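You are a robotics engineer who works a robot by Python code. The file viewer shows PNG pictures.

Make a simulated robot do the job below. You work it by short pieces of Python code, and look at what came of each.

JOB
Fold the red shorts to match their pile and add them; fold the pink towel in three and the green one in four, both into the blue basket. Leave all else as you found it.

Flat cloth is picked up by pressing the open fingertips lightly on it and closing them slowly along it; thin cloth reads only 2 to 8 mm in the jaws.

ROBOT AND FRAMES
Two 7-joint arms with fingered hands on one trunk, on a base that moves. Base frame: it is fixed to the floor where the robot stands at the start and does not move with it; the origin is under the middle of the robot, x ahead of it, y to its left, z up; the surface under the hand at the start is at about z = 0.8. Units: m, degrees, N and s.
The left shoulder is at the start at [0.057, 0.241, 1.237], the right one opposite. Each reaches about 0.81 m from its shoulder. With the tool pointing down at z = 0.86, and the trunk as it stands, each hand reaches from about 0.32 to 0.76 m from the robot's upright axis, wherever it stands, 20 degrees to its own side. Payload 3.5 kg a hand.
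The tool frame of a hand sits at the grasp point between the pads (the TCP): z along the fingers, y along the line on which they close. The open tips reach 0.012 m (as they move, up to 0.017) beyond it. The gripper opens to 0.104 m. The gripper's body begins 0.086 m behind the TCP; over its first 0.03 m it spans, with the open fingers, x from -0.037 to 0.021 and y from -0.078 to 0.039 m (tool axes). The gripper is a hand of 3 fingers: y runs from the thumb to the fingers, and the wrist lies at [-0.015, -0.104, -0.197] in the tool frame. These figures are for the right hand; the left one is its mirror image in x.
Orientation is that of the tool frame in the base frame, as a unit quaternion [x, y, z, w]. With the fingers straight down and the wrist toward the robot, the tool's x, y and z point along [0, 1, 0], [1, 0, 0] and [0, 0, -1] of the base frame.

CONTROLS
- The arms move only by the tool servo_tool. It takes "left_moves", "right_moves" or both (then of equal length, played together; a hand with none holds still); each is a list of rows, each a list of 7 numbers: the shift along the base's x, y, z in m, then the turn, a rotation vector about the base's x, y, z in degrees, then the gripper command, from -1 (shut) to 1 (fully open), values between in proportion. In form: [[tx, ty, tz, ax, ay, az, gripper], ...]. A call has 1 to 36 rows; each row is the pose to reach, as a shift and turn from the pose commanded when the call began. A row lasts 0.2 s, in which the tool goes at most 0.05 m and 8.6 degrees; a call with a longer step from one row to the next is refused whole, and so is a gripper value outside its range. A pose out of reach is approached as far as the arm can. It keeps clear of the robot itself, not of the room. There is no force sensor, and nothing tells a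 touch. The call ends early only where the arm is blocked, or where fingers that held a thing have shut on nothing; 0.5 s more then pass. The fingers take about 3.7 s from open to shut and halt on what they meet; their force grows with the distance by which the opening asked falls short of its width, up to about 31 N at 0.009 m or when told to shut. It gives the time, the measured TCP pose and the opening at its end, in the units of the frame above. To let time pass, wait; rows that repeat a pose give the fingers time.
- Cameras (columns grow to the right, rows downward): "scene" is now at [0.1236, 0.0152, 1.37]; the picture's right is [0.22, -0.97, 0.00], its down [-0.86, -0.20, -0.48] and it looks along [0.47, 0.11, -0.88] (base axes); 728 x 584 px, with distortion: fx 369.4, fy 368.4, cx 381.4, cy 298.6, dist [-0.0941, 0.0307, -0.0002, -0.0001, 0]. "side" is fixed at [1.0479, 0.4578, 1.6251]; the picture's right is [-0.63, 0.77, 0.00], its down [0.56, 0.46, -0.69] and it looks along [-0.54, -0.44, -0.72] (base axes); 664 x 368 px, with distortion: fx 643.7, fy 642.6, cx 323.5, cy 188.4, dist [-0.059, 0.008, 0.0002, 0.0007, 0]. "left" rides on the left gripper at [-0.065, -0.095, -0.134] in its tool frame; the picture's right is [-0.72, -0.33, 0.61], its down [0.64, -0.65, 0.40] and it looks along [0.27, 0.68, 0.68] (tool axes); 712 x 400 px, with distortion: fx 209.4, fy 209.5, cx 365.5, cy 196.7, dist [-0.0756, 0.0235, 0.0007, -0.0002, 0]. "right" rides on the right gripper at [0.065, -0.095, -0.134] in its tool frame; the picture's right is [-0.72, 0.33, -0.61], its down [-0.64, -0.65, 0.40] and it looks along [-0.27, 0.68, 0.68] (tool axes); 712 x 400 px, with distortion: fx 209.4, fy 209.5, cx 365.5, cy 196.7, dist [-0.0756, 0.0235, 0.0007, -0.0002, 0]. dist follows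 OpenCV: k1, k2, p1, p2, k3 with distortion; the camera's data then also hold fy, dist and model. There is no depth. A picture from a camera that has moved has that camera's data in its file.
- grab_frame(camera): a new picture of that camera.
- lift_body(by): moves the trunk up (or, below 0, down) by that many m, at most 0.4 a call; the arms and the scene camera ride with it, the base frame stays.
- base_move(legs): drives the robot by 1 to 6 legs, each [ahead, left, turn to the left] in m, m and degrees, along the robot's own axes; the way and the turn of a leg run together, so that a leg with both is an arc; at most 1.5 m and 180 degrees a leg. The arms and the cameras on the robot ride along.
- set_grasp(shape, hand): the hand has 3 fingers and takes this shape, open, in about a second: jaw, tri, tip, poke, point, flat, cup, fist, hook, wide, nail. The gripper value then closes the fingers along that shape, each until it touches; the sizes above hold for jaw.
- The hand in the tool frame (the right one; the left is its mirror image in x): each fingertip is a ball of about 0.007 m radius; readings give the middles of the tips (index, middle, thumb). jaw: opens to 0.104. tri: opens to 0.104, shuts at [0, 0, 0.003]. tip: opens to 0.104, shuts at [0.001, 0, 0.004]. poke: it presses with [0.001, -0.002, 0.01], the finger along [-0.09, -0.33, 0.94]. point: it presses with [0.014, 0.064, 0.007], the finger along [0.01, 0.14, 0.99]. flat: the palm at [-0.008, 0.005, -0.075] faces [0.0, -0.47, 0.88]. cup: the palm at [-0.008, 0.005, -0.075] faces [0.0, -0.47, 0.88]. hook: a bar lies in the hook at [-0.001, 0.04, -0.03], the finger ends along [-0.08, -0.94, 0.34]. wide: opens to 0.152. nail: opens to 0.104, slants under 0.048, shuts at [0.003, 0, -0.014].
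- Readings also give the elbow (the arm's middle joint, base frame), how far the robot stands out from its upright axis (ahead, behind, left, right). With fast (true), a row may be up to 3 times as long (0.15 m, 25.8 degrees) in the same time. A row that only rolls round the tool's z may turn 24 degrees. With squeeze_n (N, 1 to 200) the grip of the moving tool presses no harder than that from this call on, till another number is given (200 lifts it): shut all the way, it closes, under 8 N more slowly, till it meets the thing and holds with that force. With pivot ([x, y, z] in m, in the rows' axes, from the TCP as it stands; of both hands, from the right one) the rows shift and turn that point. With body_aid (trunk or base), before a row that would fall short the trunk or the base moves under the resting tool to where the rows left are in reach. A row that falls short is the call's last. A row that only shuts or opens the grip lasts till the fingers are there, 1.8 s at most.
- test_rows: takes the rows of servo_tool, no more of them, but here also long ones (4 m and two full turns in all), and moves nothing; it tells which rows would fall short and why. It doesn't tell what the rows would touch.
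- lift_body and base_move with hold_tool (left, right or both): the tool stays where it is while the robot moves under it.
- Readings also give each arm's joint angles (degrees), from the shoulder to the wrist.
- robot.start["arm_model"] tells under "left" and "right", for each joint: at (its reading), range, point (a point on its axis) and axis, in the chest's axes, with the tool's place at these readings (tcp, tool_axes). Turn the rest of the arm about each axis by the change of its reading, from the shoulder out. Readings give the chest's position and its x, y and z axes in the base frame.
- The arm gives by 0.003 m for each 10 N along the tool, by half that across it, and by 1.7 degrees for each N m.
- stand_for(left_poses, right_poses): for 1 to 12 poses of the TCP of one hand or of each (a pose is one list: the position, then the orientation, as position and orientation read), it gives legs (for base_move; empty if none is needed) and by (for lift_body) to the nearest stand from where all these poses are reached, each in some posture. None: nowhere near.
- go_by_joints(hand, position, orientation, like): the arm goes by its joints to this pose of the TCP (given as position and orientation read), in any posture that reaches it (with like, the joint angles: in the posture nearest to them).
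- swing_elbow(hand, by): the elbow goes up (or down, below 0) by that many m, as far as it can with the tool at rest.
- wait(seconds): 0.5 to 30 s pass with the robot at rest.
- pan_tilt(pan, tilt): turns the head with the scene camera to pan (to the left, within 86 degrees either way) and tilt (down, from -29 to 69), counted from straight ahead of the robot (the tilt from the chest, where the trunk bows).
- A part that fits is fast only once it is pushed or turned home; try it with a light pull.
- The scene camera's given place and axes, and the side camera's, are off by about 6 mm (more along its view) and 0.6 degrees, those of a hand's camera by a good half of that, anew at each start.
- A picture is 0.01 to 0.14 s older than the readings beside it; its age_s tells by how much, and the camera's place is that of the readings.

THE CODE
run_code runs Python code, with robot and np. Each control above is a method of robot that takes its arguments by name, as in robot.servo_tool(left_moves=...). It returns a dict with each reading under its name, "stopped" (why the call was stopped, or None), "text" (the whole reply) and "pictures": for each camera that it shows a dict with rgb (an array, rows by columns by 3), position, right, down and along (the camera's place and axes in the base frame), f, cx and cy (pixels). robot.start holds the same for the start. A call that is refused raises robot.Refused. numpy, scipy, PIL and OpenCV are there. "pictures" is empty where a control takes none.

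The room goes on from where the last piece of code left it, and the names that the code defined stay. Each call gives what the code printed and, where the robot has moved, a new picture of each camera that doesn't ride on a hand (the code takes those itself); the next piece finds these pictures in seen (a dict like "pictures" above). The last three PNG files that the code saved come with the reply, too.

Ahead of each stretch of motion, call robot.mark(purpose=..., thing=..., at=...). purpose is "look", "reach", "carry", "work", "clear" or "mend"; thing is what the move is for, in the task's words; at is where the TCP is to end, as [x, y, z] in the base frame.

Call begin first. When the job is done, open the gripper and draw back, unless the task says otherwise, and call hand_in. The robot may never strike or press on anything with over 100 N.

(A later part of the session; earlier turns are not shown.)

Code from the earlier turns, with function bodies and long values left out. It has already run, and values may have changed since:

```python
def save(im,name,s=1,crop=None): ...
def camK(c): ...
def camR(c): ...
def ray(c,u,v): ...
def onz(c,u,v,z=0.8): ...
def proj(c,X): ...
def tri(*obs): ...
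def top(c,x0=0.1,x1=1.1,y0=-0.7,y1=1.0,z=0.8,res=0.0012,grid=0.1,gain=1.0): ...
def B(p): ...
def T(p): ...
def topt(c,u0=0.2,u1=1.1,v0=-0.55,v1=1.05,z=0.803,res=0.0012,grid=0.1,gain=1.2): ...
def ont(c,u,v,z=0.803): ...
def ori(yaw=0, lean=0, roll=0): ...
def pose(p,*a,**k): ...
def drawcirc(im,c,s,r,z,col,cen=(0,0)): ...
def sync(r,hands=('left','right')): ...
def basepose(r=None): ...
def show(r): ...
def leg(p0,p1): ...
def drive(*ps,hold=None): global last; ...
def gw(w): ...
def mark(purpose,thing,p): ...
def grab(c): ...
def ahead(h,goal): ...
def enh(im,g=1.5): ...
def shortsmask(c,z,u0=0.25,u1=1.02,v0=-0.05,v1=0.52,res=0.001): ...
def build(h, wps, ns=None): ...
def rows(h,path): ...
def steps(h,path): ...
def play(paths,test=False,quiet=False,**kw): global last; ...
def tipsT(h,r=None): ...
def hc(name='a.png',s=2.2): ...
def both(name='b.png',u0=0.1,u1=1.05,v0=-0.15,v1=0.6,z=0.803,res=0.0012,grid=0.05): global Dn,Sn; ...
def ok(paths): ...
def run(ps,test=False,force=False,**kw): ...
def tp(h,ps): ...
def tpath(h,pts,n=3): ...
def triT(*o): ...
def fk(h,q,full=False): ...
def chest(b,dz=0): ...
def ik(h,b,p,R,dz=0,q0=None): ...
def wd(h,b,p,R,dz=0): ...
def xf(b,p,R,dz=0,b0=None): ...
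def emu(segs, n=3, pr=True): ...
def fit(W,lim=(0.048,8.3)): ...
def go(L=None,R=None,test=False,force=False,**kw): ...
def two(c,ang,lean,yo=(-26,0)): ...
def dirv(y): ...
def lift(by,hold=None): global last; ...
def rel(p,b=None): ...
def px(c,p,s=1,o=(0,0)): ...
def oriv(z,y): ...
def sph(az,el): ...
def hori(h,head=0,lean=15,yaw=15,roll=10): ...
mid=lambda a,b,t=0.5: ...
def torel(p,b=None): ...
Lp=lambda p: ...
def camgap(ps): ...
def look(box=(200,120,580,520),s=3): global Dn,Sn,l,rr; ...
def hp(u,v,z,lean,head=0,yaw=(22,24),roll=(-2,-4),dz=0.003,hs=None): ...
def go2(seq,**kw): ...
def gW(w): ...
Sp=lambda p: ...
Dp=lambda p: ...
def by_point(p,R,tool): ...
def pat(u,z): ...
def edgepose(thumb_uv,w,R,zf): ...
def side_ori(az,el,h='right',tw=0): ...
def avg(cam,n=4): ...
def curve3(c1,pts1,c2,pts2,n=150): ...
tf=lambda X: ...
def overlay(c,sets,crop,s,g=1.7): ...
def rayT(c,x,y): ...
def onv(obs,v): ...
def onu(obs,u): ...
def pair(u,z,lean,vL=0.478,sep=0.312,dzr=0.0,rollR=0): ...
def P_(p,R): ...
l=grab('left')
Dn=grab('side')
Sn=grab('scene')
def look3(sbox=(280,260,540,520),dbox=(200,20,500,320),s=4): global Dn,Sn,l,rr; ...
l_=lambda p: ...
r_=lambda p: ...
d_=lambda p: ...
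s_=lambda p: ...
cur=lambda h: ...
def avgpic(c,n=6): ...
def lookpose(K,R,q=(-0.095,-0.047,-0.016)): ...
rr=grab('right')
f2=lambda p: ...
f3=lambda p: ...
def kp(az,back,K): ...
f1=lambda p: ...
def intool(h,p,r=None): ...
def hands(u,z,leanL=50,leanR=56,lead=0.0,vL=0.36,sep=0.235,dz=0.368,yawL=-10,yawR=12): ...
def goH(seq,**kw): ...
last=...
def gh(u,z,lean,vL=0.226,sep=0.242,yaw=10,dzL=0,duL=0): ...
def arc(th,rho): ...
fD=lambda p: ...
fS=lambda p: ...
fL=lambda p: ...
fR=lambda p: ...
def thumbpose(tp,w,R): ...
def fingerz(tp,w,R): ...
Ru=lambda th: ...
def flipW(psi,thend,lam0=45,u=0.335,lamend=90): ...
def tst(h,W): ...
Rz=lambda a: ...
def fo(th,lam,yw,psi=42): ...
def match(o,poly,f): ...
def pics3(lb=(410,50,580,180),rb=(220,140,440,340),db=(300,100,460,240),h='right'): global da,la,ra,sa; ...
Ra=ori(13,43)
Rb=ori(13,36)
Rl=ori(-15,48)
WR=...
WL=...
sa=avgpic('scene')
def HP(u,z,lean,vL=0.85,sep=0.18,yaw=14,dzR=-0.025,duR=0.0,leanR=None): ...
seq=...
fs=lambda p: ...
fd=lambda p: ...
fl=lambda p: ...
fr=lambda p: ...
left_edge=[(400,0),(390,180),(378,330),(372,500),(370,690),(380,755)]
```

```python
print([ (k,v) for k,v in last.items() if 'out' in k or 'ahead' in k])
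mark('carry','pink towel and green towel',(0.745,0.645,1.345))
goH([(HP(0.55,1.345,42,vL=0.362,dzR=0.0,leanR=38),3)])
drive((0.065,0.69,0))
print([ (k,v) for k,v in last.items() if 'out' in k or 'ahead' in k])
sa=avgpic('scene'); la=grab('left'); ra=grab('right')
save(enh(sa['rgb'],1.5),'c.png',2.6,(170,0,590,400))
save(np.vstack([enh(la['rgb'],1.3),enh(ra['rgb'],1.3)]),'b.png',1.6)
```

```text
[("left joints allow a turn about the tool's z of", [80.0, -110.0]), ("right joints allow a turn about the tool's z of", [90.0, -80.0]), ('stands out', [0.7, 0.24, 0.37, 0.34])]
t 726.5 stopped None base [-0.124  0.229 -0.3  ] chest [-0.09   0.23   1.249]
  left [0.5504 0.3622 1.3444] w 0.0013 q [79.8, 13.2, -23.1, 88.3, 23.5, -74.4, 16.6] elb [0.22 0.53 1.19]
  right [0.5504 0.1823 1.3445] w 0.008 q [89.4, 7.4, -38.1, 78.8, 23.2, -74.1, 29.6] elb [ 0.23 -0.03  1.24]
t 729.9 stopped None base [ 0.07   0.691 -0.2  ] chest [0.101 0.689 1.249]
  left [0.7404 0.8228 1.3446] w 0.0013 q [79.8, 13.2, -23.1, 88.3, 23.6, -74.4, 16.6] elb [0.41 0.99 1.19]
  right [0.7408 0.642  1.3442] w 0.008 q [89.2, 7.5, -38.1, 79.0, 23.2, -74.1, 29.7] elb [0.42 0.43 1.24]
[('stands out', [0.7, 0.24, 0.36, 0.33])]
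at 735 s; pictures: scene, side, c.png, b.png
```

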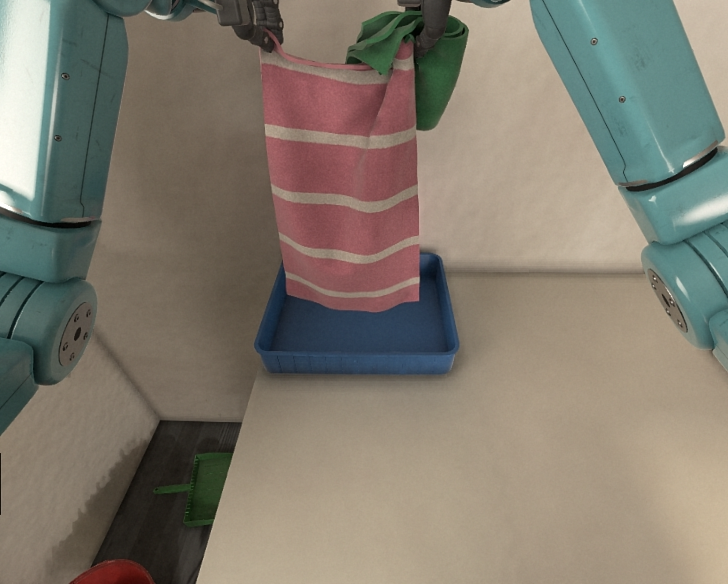

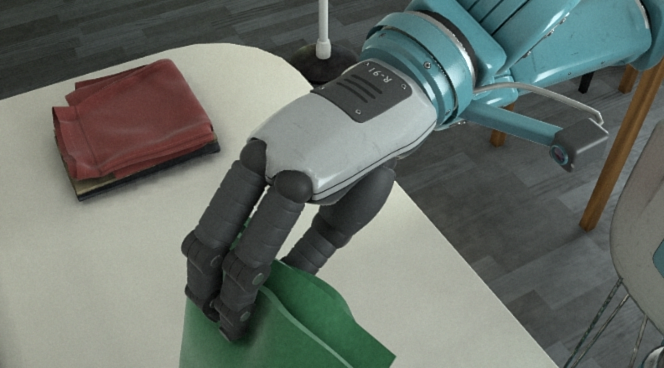

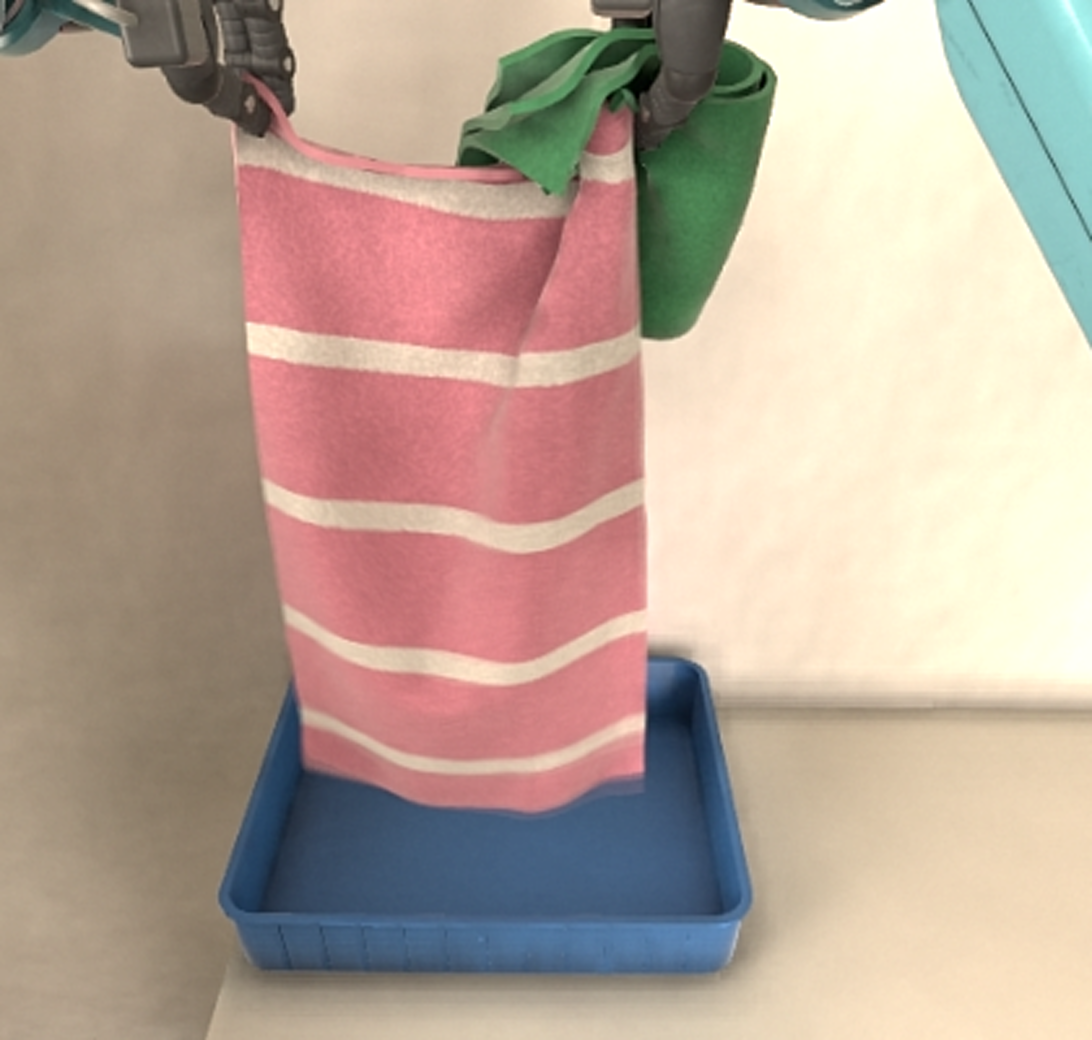

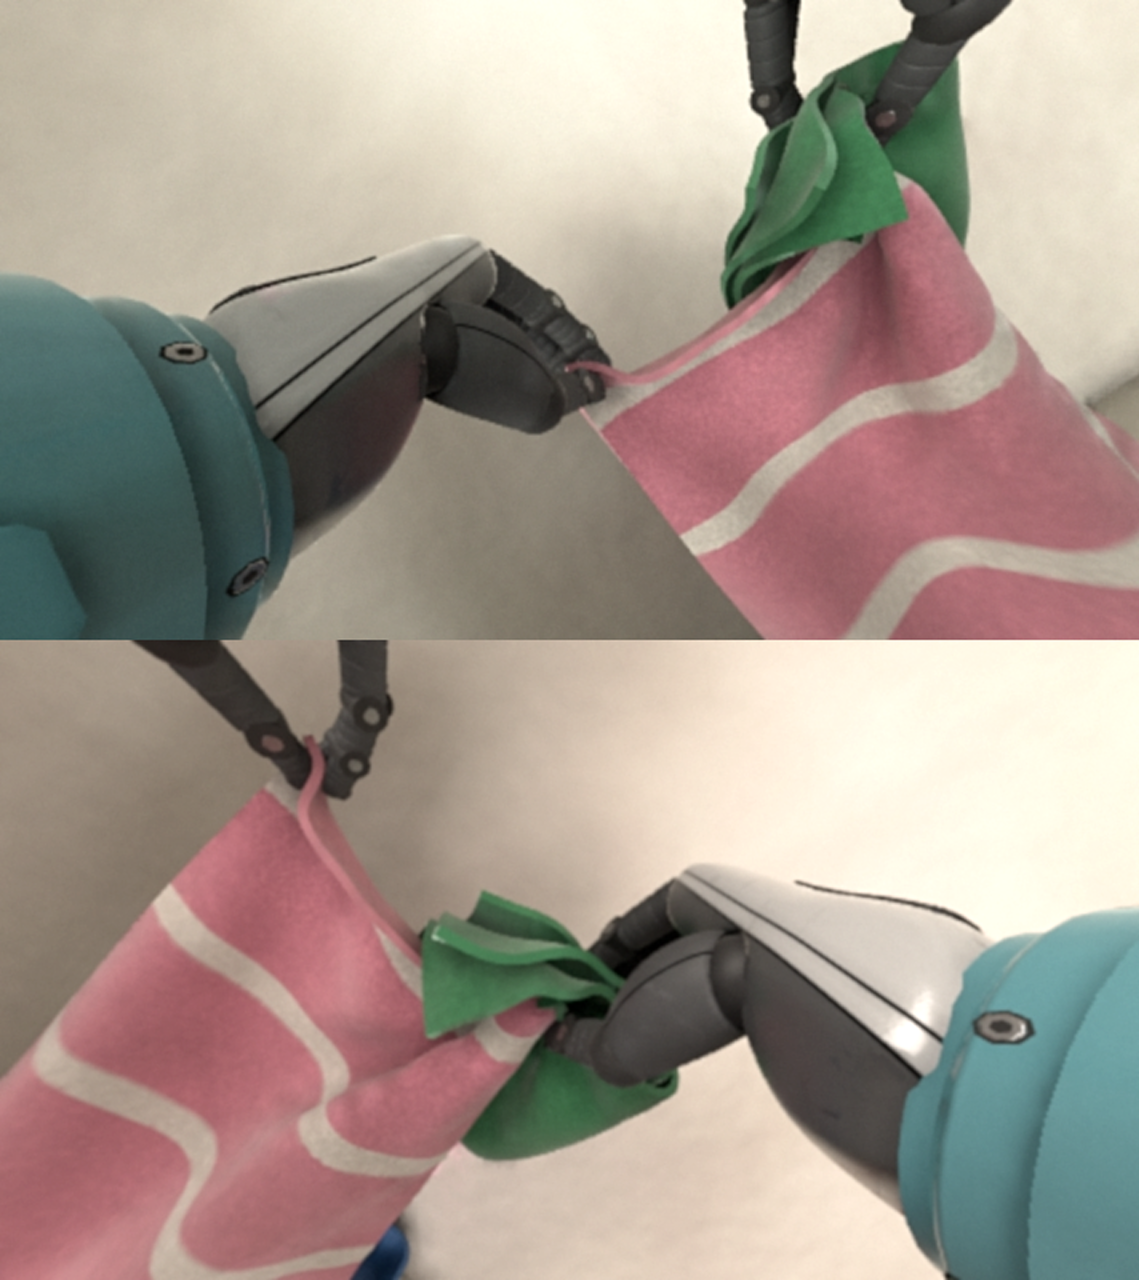

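```python
sa=avgpic('scene')
fs=lambda p:px(sa,p,2.6,(170,0))
for n,p,z in [('rim nearL',(222,905),0.877),('rim nearR',(750,908),0.877),('rim near mid',(490,918),0.877),('rim farR',(703,660),0.877),('floor farR',(692,716),0.805),('bottom nearL',(250,968),0.80),('bottom nearR',(730,968),0.80),('floor R near',(715,905),0.805),('floor L near',(268,900),0.805),('floor L far',(302,770),0.805),('wall',(900,712),0.80)]:
    print(n,ont(*fs(p),z).round(3))
for n,p in [('hemL',(303,768)),('hem1',(420,803)),('hem2',(540,812)),('hemR',(643,780))]: print(n,ont(*fs(p),0.925).round(3))
print(T(sa['position']))
save(enh(sa['rgb'],1.5),'c.png',4.5,(240,220,480,390))
```

```text
rim nearL [0.658 0.926 0.877]
rim nearR [0.655 0.545 0.877]
rim near mid [0.647 0.731 0.877]
rim farR [0.963 0.541 0.877]
floor farR [0.968 0.544 0.805]
bottom nearL [0.659 0.922 0.8  ]
bottom nearR [0.659 0.549 0.8  ]
floor R near [0.719 0.553 0.805]
floor L near [0.725 0.921 0.805]
floor L far [0.886 0.923 0.805]
wall [0.981 0.326 0.8  ]
hemL [0.754 0.876 0.925]
hem1 [0.715 0.783 0.925]
hem2 [0.705 0.695 0.925]
hemR [0.739 0.619 0.925]
[0.20914926 0.68932433 1.4068    ]
at 735 s; pictures: c.png
```

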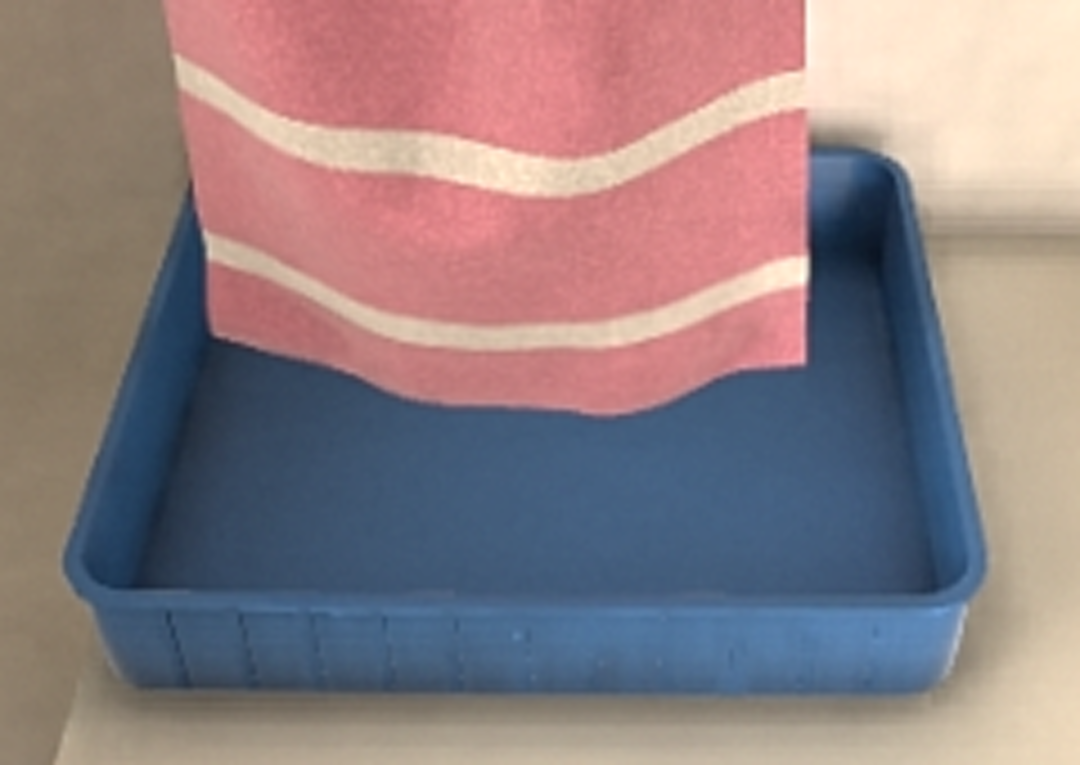

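```python
mark('carry','pink towel and green towel',(0.74,0.642,1.255))
lift(-0.09)
print(last['stands out'])
def HQ(u,z,lean,leanR=None,vL=0.818,sep=0.18,dzR=0.0,duR=0.0,yaw=14): return HP(u,z,lean,vL=vL,sep=sep,dzR=dzR,duR=duR,leanR=leanR,yaw=yaw)
for uf in (0.85,0.865,0.88):
  for lam in (40,48,56):
    seq=[(HQ(uf,1.25,lam),4),(HQ(uf-0.146,1.085,38),4),(HQ(uf,0.94,lam),4),(HQ(uf-0.115,0.86,32),4)]
    g,t=ok({h:build(h,[s[h]+(None,n) for s,n in seq]) for h in ('left','right')}); print(uf,lam,g,'' if g else [x[:110] for x in t.split('\n')])
```

```text
t 736.4 stopped None base [ 0.07   0.692 -0.1  ] chest [0.127 0.69  1.159]
  left [0.7396 0.8237 1.256 ] w 0.0013 q [81.3, 10.7, -18.6, 95.3, 20.9, -81.1, 14.9] elb [0.44 0.98 1.09]
  right [0.7401 0.6431 1.2559] w 0.008 q [86.9, 0.1, -25.6, 86.4, 13.8, -83.0, 21.2] elb [0.45 0.46 1.11]
[0.7, 0.24, 0.35, 0.3]
0.85 40 True 
0.85 48 True 
0.85 56 True 
0.865 40 True 
0.865 48 True 
0.865 56 True 
0.88 40 True 
0.88 48 True 
0.88 56 True
at 738 s; pictures: scene, side
```

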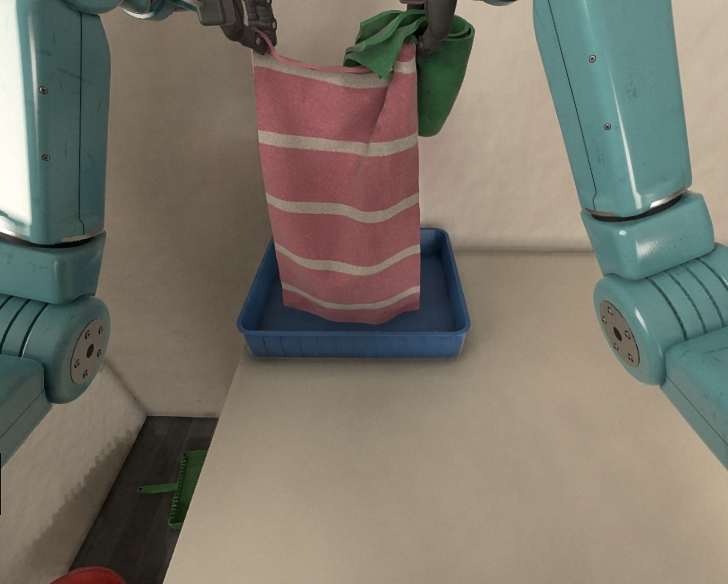

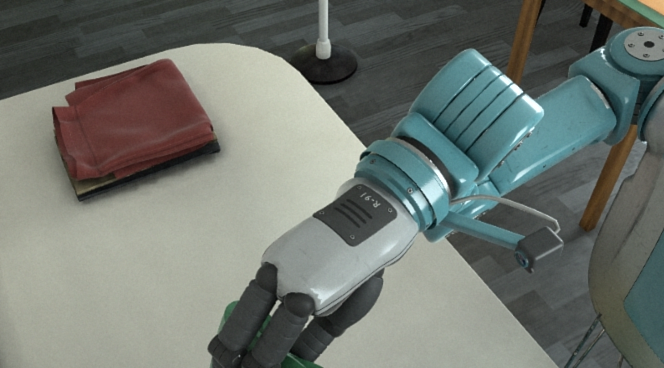

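```python
mark('work','pink towel',(0.735,0.638,1.092))
seq=[(HQ(0.888,1.252,44,leanR=42),10),(HQ(0.884,1.236,44,leanR=42),4),(HQ(0.860,1.217,42,leanR=40),3),(HQ(0.82,1.182,40,leanR=37),3),(HQ(0.775,1.135,37,leanR=33),3),(HQ(0.737,1.090,34,leanR=30),4)]
goH(seq)
def lookB(box=(220,100,500,380),s=4):
    global sa,la,ra
    sa=avgpic('scene'); la=avgpic('left'); ra=avgpic('right')
    save(enh(sa['rgb'],1.6),'c.png',s,box)
    save(np.vstack([enh(la['rgb'],1.4),enh(ra['rgb'],1.4)]),'b.png',1.6)
lookB()
```

```text
t 744.3 stopped None base [ 0.07   0.692 -0.1  ] chest [0.127 0.69  1.16 ]
  left [0.7386 0.8179 1.0883] w 0.0013 q [63.7, 20.0, -29.5, 102.5, 20.0, -71.5, 24.9] elb [0.4  1.02 1.01]
  right [0.7381 0.6382 1.0878] w 0.005 q [82.1, 21.0, -56.2, 95.1, 24.7, -70.5, 47.0] elb [0.43 0.36 1.08]
at 745 s; pictures: scene, side, c.png, b.png
```

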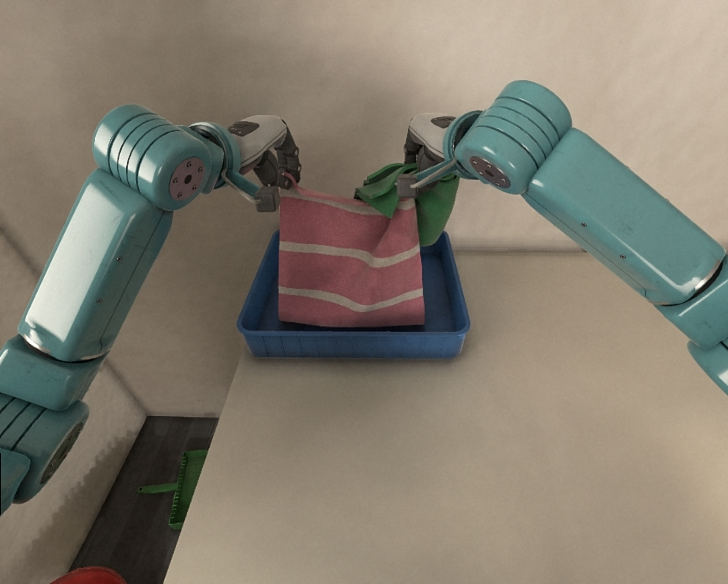

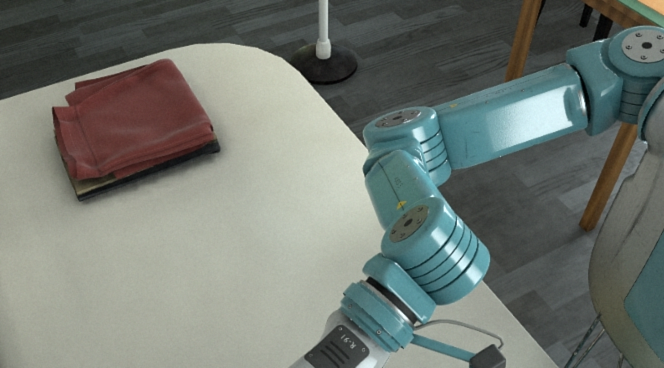

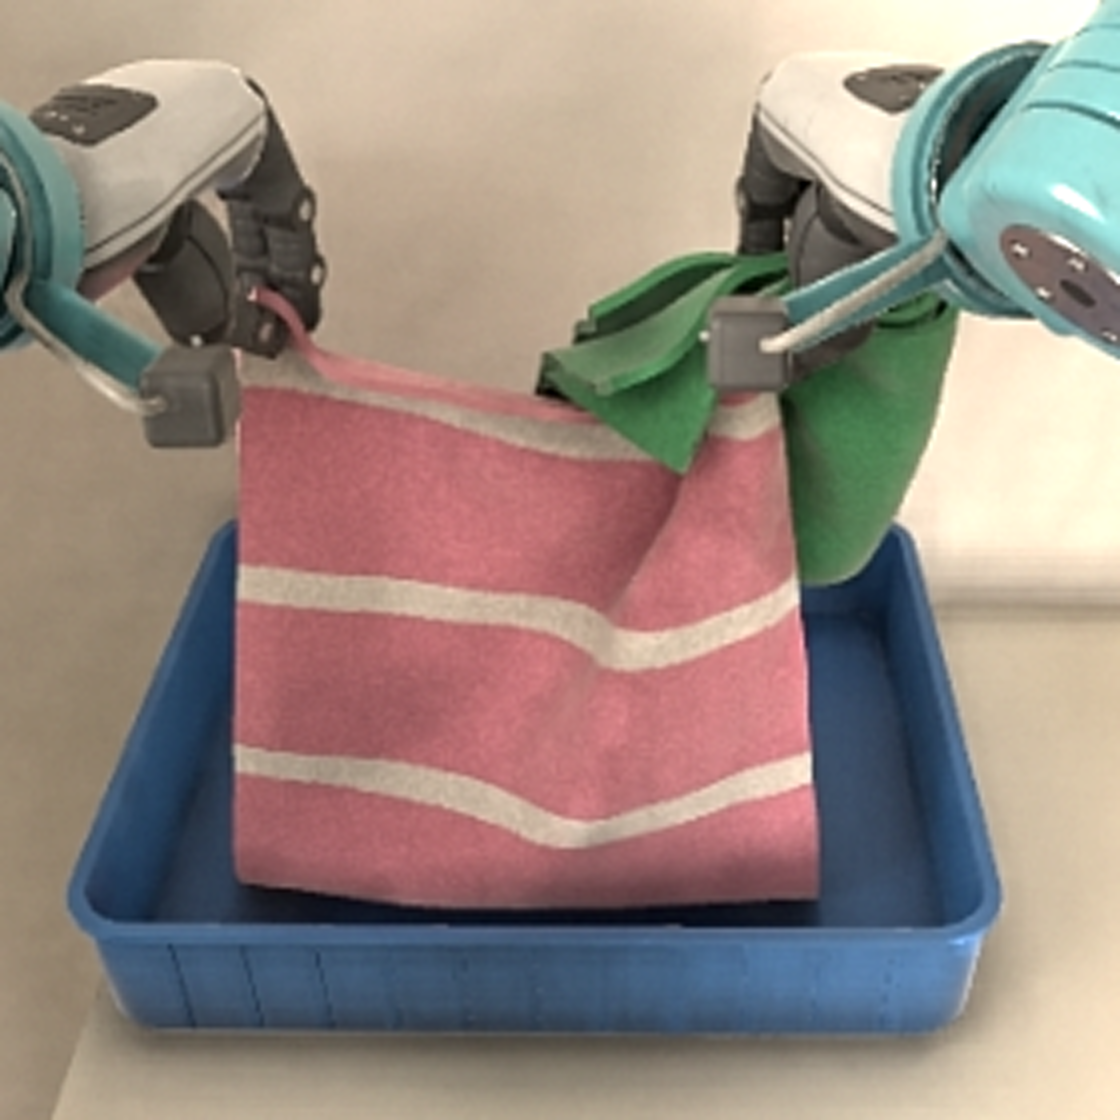

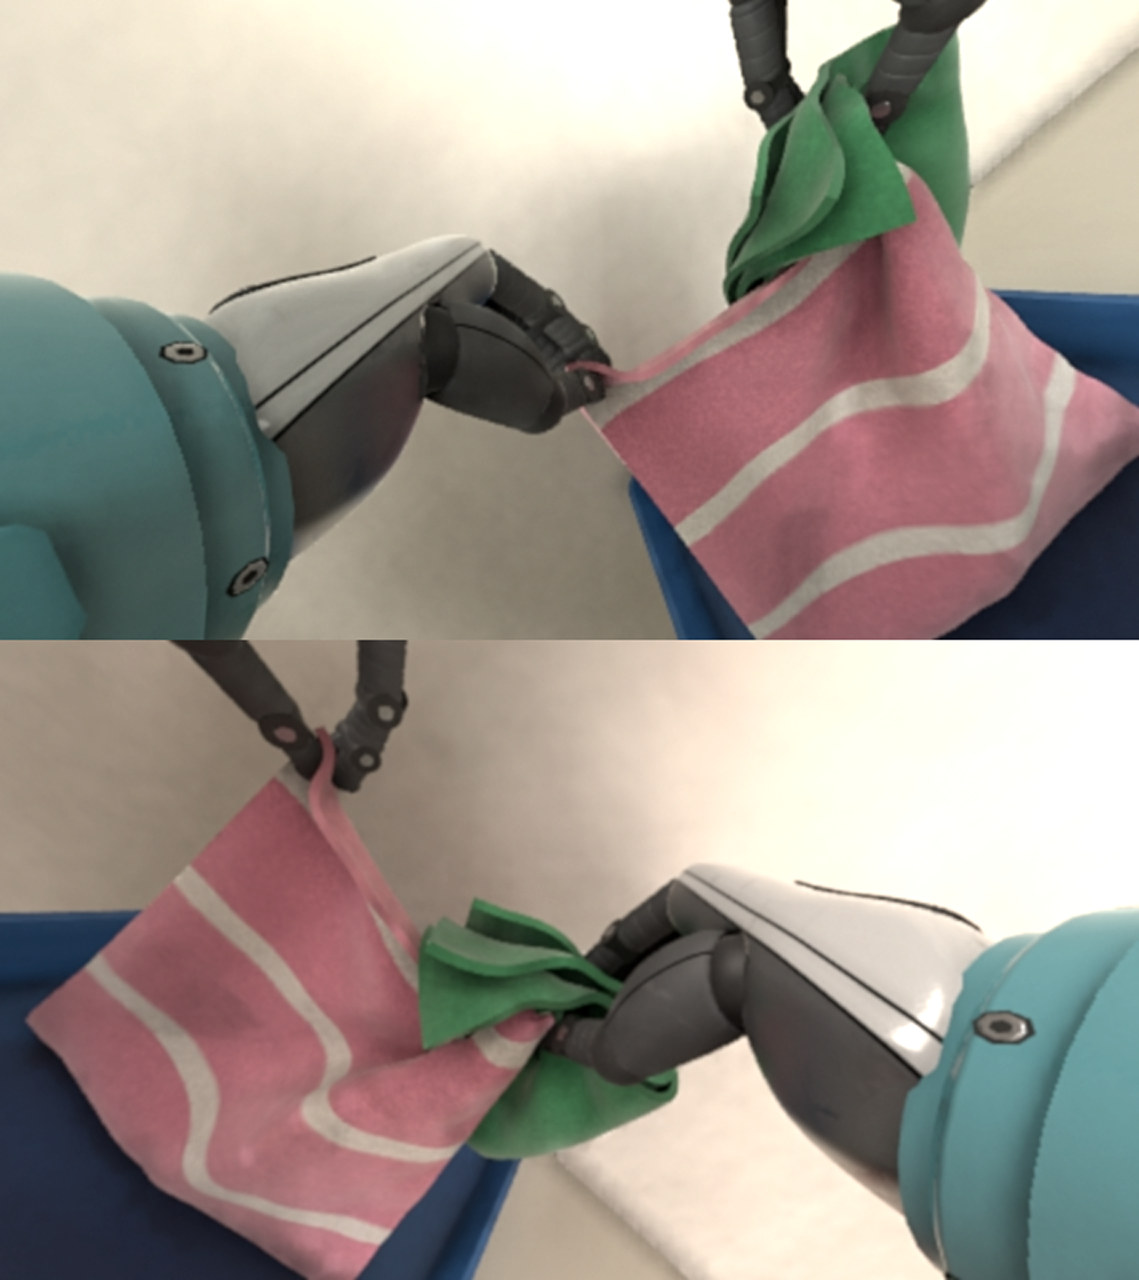

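```python
fs=lambda p:px(sa,p,4,(220,100)); fl=lambda p:px(la,p,1.6); fr=lambda p:px(ra,(p[0],p[1]-640),1.6)
print('bendL',triT(fs((238,878)),fr((28,1018))))
print('s3L',triT(fs((236,757)),fr((93,963)),fl((757,630))))
print('s4L',triT(fs((238,583)),fr((183,875)),fl((684,535))))
print('s3R',triT(fs((810,768)),fr((385,1235)),fl((1066,365))))
print('s4R',triT(fs((798,592)),fr((462,1150)),fl((980,282))))
print('s3mid',triT(fs((575,833)),fr((197,1180)),fl((1025,535))))
print('bendR',ont(*fs((818,895)),0.825), 'bend mid',ont(*fs((550,906)),0.82))
```

```text
bendL (array([0.7172, 0.8759, 0.8369]), array([0.0004, 0.0004]))
s3L (array([0.7166, 0.8584, 0.9102]), array([0.0041, 0.0028, 0.0045]))
s4L (array([0.7197, 0.8436, 0.9954]), array([0.0032, 0.0026, 0.0027]))
s3R (array([0.7184, 0.6203, 0.9025]), array([0.0019, 0.0029, 0.0025]))
s4R (array([0.7249, 0.6295, 0.9842]), array([0.0032, 0.0014, 0.0046]))
s3mid (array([0.6859, 0.7183, 0.8959]), array([0.0011, 0.0018, 0.0024]))
bendR [0.71714552 0.60900229 0.825     ] bend mid [0.7152934  0.73287588 0.82      ]
at 745 s; pictures: none, as the robot has not moved
```

```python
seq=[(HQ(0.742,1.070,34,leanR=30,dzR=0.006),2),(HQ(0.780,1.026,34,leanR=30,dzR=0.008),3),(HQ(0.830,0.977,35,leanR=30,dzR=0.008),4),(HQ(0.878,0.932,36,leanR=30,dzR=0.008),5)]
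for lam in (0,4,8,12):
    seq[-1]=(HQ(0.878,0.932,36+lam,leanR=30+lam,dzR=0.008),5)
    if goH(seq,test=True): break
mark('work','pink towel',(0.878,0.638,0.94))
goH(seq)
lookB((220,150,500,380))
```

```text
{'left': (np.float64(0.0214), np.float64(0.25)), 'right': (np.float64(0.0211), np.float64(0.0))} every row is in reach
t 748.1 stopped None base [ 0.07   0.692 -0.1  ] chest [0.127 0.69  1.16 ]
  left [0.8795 0.8175 0.9308] w 0.0011 q [69.0, 7.8, -35.7, 44.9, 23.1, -23.5, 11.3] elb [0.42 0.95 1.02]
  right [0.8795 0.6382 0.9381] w 0.005 q [82.5, -1.5, -59.8, 27.9, 29.1, -23.6, 28.8] elb [0.44 0.48 1.08]
at 749 s; pictures: scene, side, c.png, b.png
```

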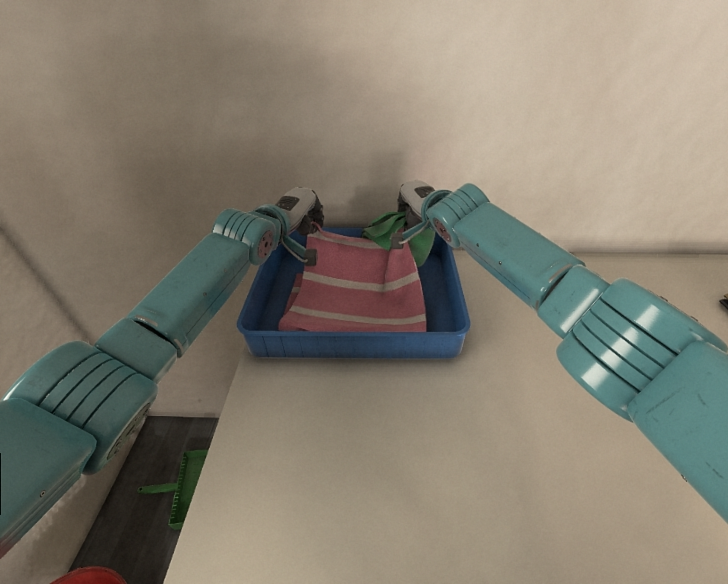

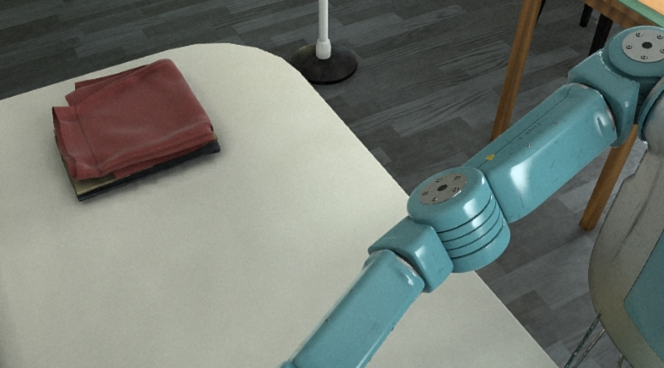

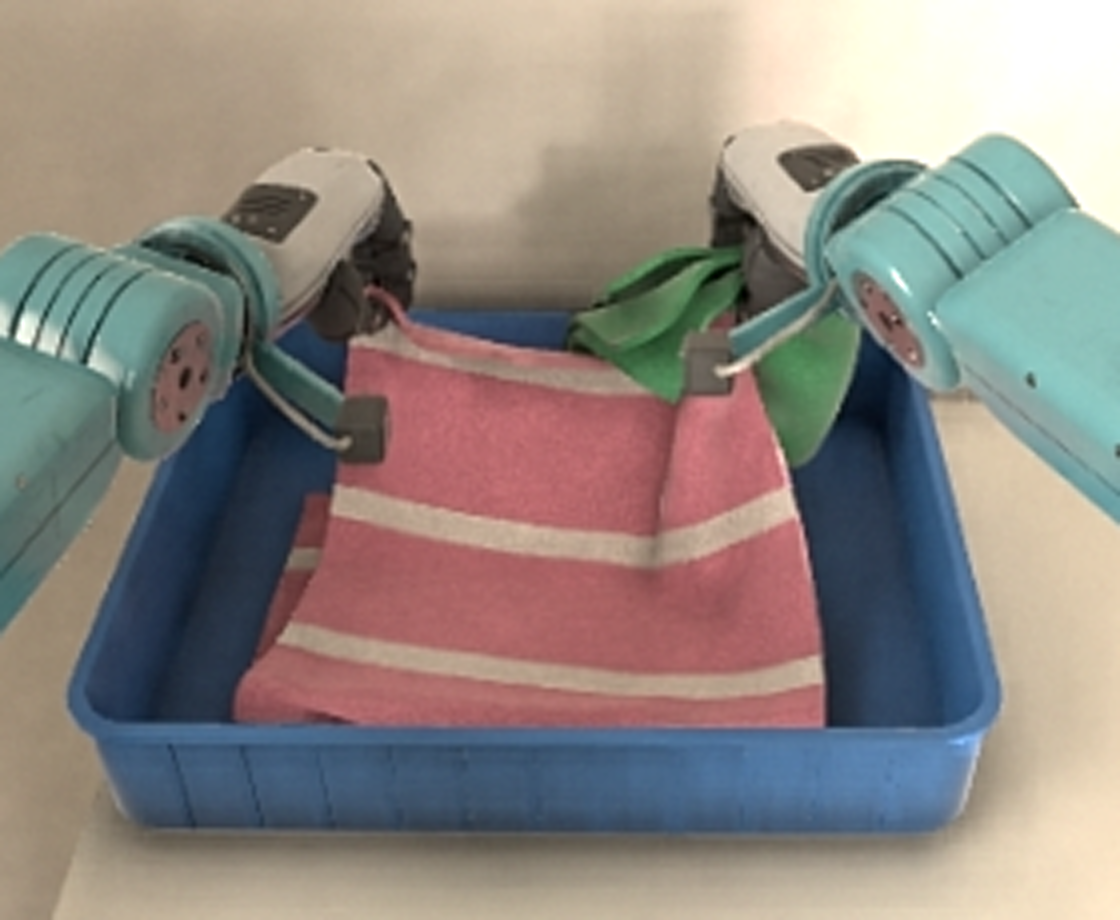

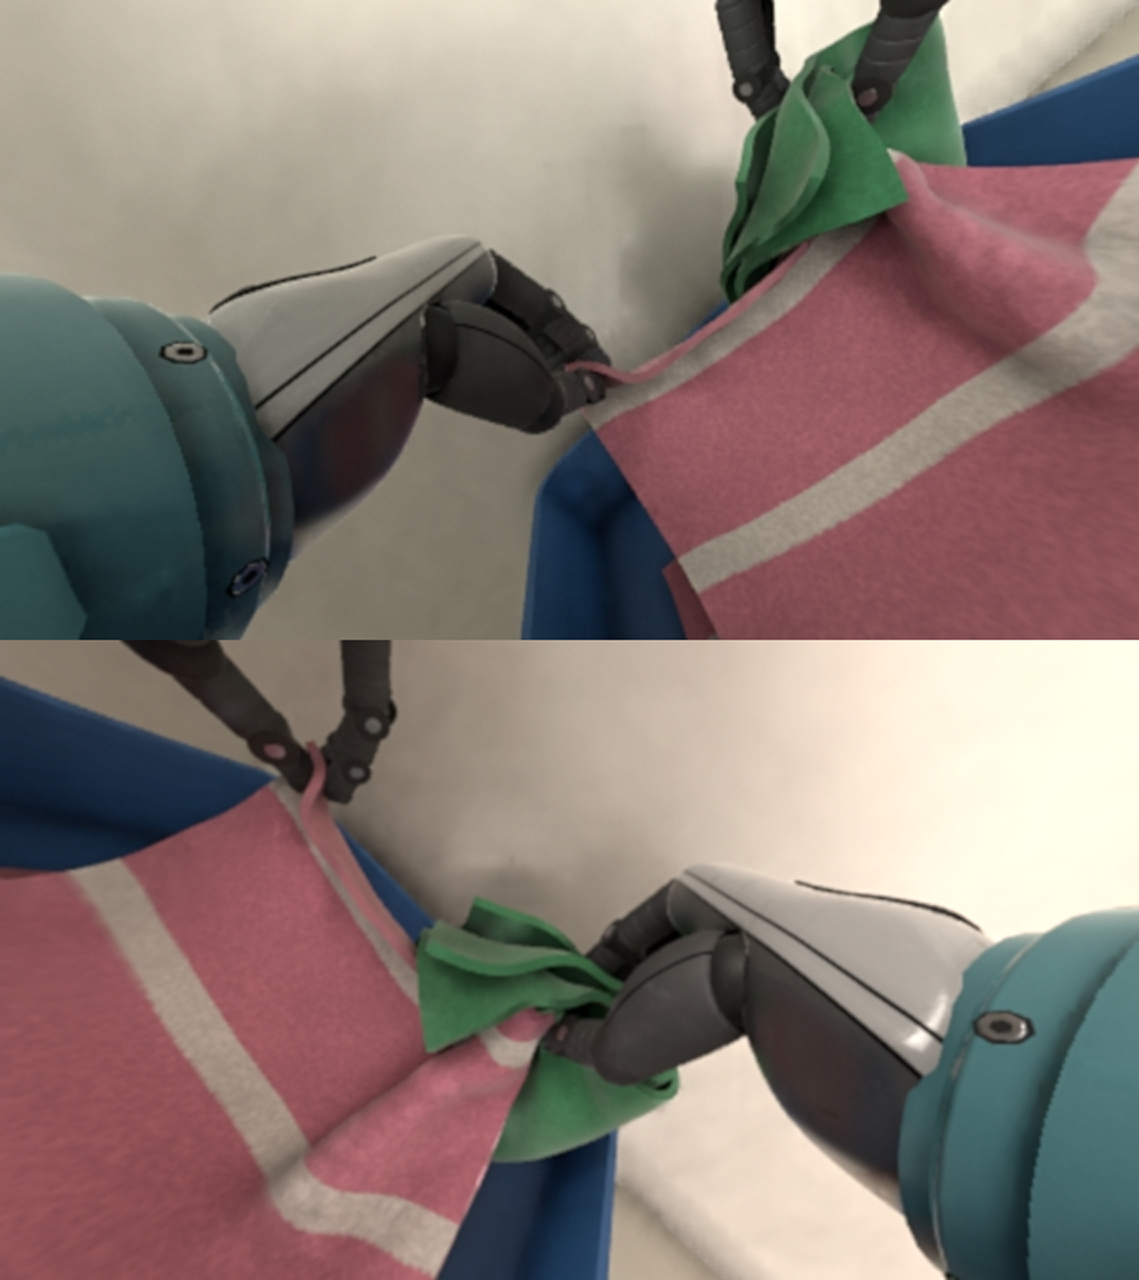

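```python
fs=lambda p:px(sa,p,4,(220,150)); fl=lambda p:px(la,p,1.6); fr=lambda p:px(ra,(p[0],p[1]-640),1.6)
print('hemL',triT(fs((308,495)),fl((663,570))), ont(*fs((308,495)),0.808), ont(*fl((663,570)),0.808))
print('s1L',ont(*fs((287,560)),0.808))
print('s4L',triT(fs((333,500)),fl((690,575)),fr((97,865))))
print('s4R',triT(fs((790,503)),fr((447,1245))))
print('s4mid',triT(fs((660,552)),fr((290,1185))))
print('s5L',triT(fs((350,340)),fl((592,422)),fr((272,783))))
for z in (0.812,0.82,0.83): print(z,'s3L',ont(*fs((283,633)),z).round(3),'s3mid',ont(*fs((600,683)),z).round(3),'s3R',ont(*fs((822,668)),z).round(3),'foldL',ont(*fs((236,712)),z).round(3))
print('green bottom',triT(fs((805,462)),fr((520,1160))))
save(enh(sa['rgb'],1.9),'c.png',7,(270,235,440,345))
```

```text
hemL (array([0.8919, 0.8762, 0.8047]), array([0.0018, 0.0018])) [0.88952564 0.87667053 0.808     ] [0.88705749 0.87274271 0.808     ]
s1L [0.83375267 0.87845096 0.808     ]
s4L (array([0.8361, 0.8459, 0.8454]), array([0.0031, 0.003 , 0.0021]))
s4R (array([0.8053, 0.6193, 0.8676]), array([0.0013, 0.0013]))
s4mid (array([0.8005, 0.6797, 0.8408]), array([0.0016, 0.0016]))
s5L (array([0.8688, 0.833 , 0.9188]), array([0.0035, 0.0023, 0.0036]))
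0.812 s3L [0.773 0.869 0.812] s3mid [0.738 0.71  0.812] s3R [0.748 0.603 0.812] foldL [0.719 0.882 0.812]
0.82 s3L [0.765 0.866 0.82 ] s3mid [0.73 0.71 0.82] s3R [0.74  0.605 0.82 ] foldL [0.711 0.879 0.82 ]
0.83 s3L [0.754 0.863 0.83 ] s3mid [0.72 0.71 0.83] s3R [0.73  0.606 0.83 ] foldL [0.702 0.875 0.83 ]
green bottom (array([0.8774, 0.6006, 0.8434]), array([0.0042, 0.0042]))
at 749 s; pictures: c.png
```

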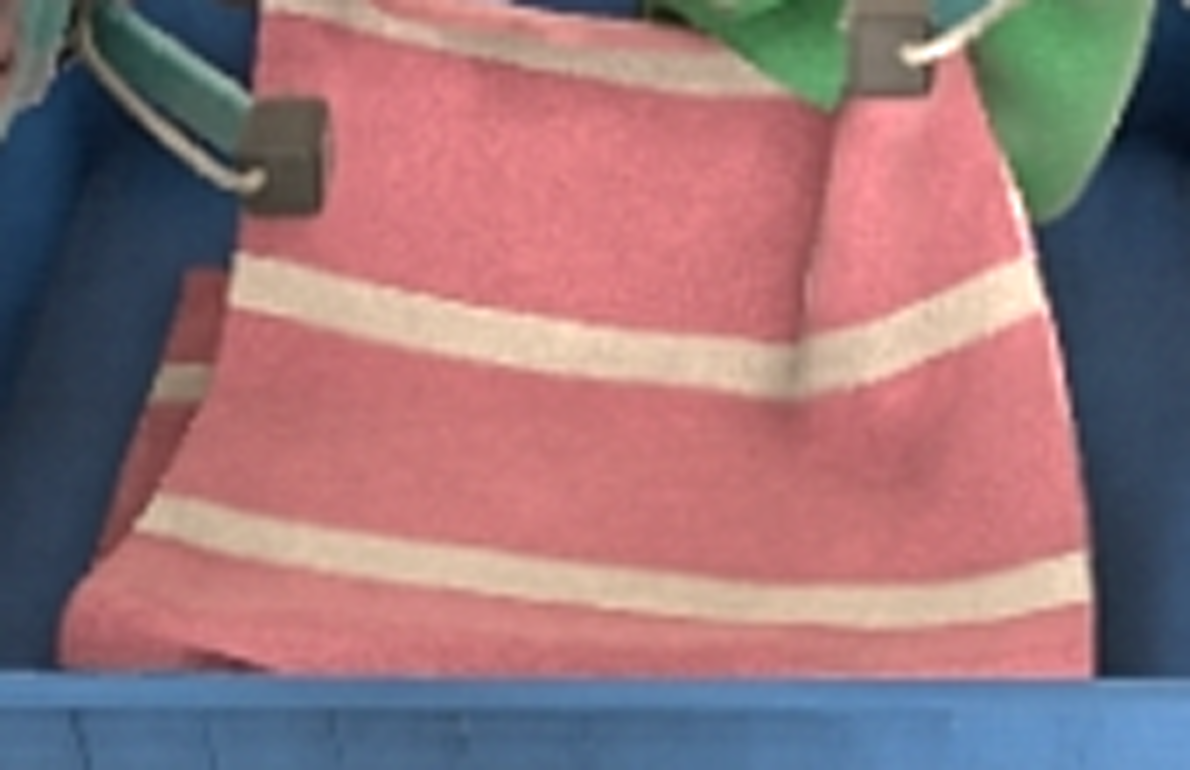

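```python
seq=[(HQ(0.835,0.990,35,leanR=30,dzR=0.010),4),(HQ(0.775,1.068,34,leanR=30,dzR=0.010),4),(HQ(0.735,1.122,34,leanR=30,dzR=0.010),3),(HQ(0.715,1.122,34,leanR=30,dzR=0.010),3)]
mark('mend','pink towel',(0.715,0.638,1.132))
goH(seq)
lookB()
```

```text
t 751.8 stopped None base [ 0.07   0.692 -0.1  ] chest [0.127 0.69  1.159]
  left [0.7163 0.8178 1.1214] w 0.0011 q [66.9, 20.6, -28.8, 107.3, 21.9, -78.6, 26.2] elb [0.4  1.02 1.02]
  right [0.7166 0.6377 1.1305] w 0.005 q [86.8, 21.5, -54.8, 99.0, 28.7, -77.0, 47.4] elb [0.43 0.36 1.11]
at 752 s; pictures: scene, side, c.png, b.png
```

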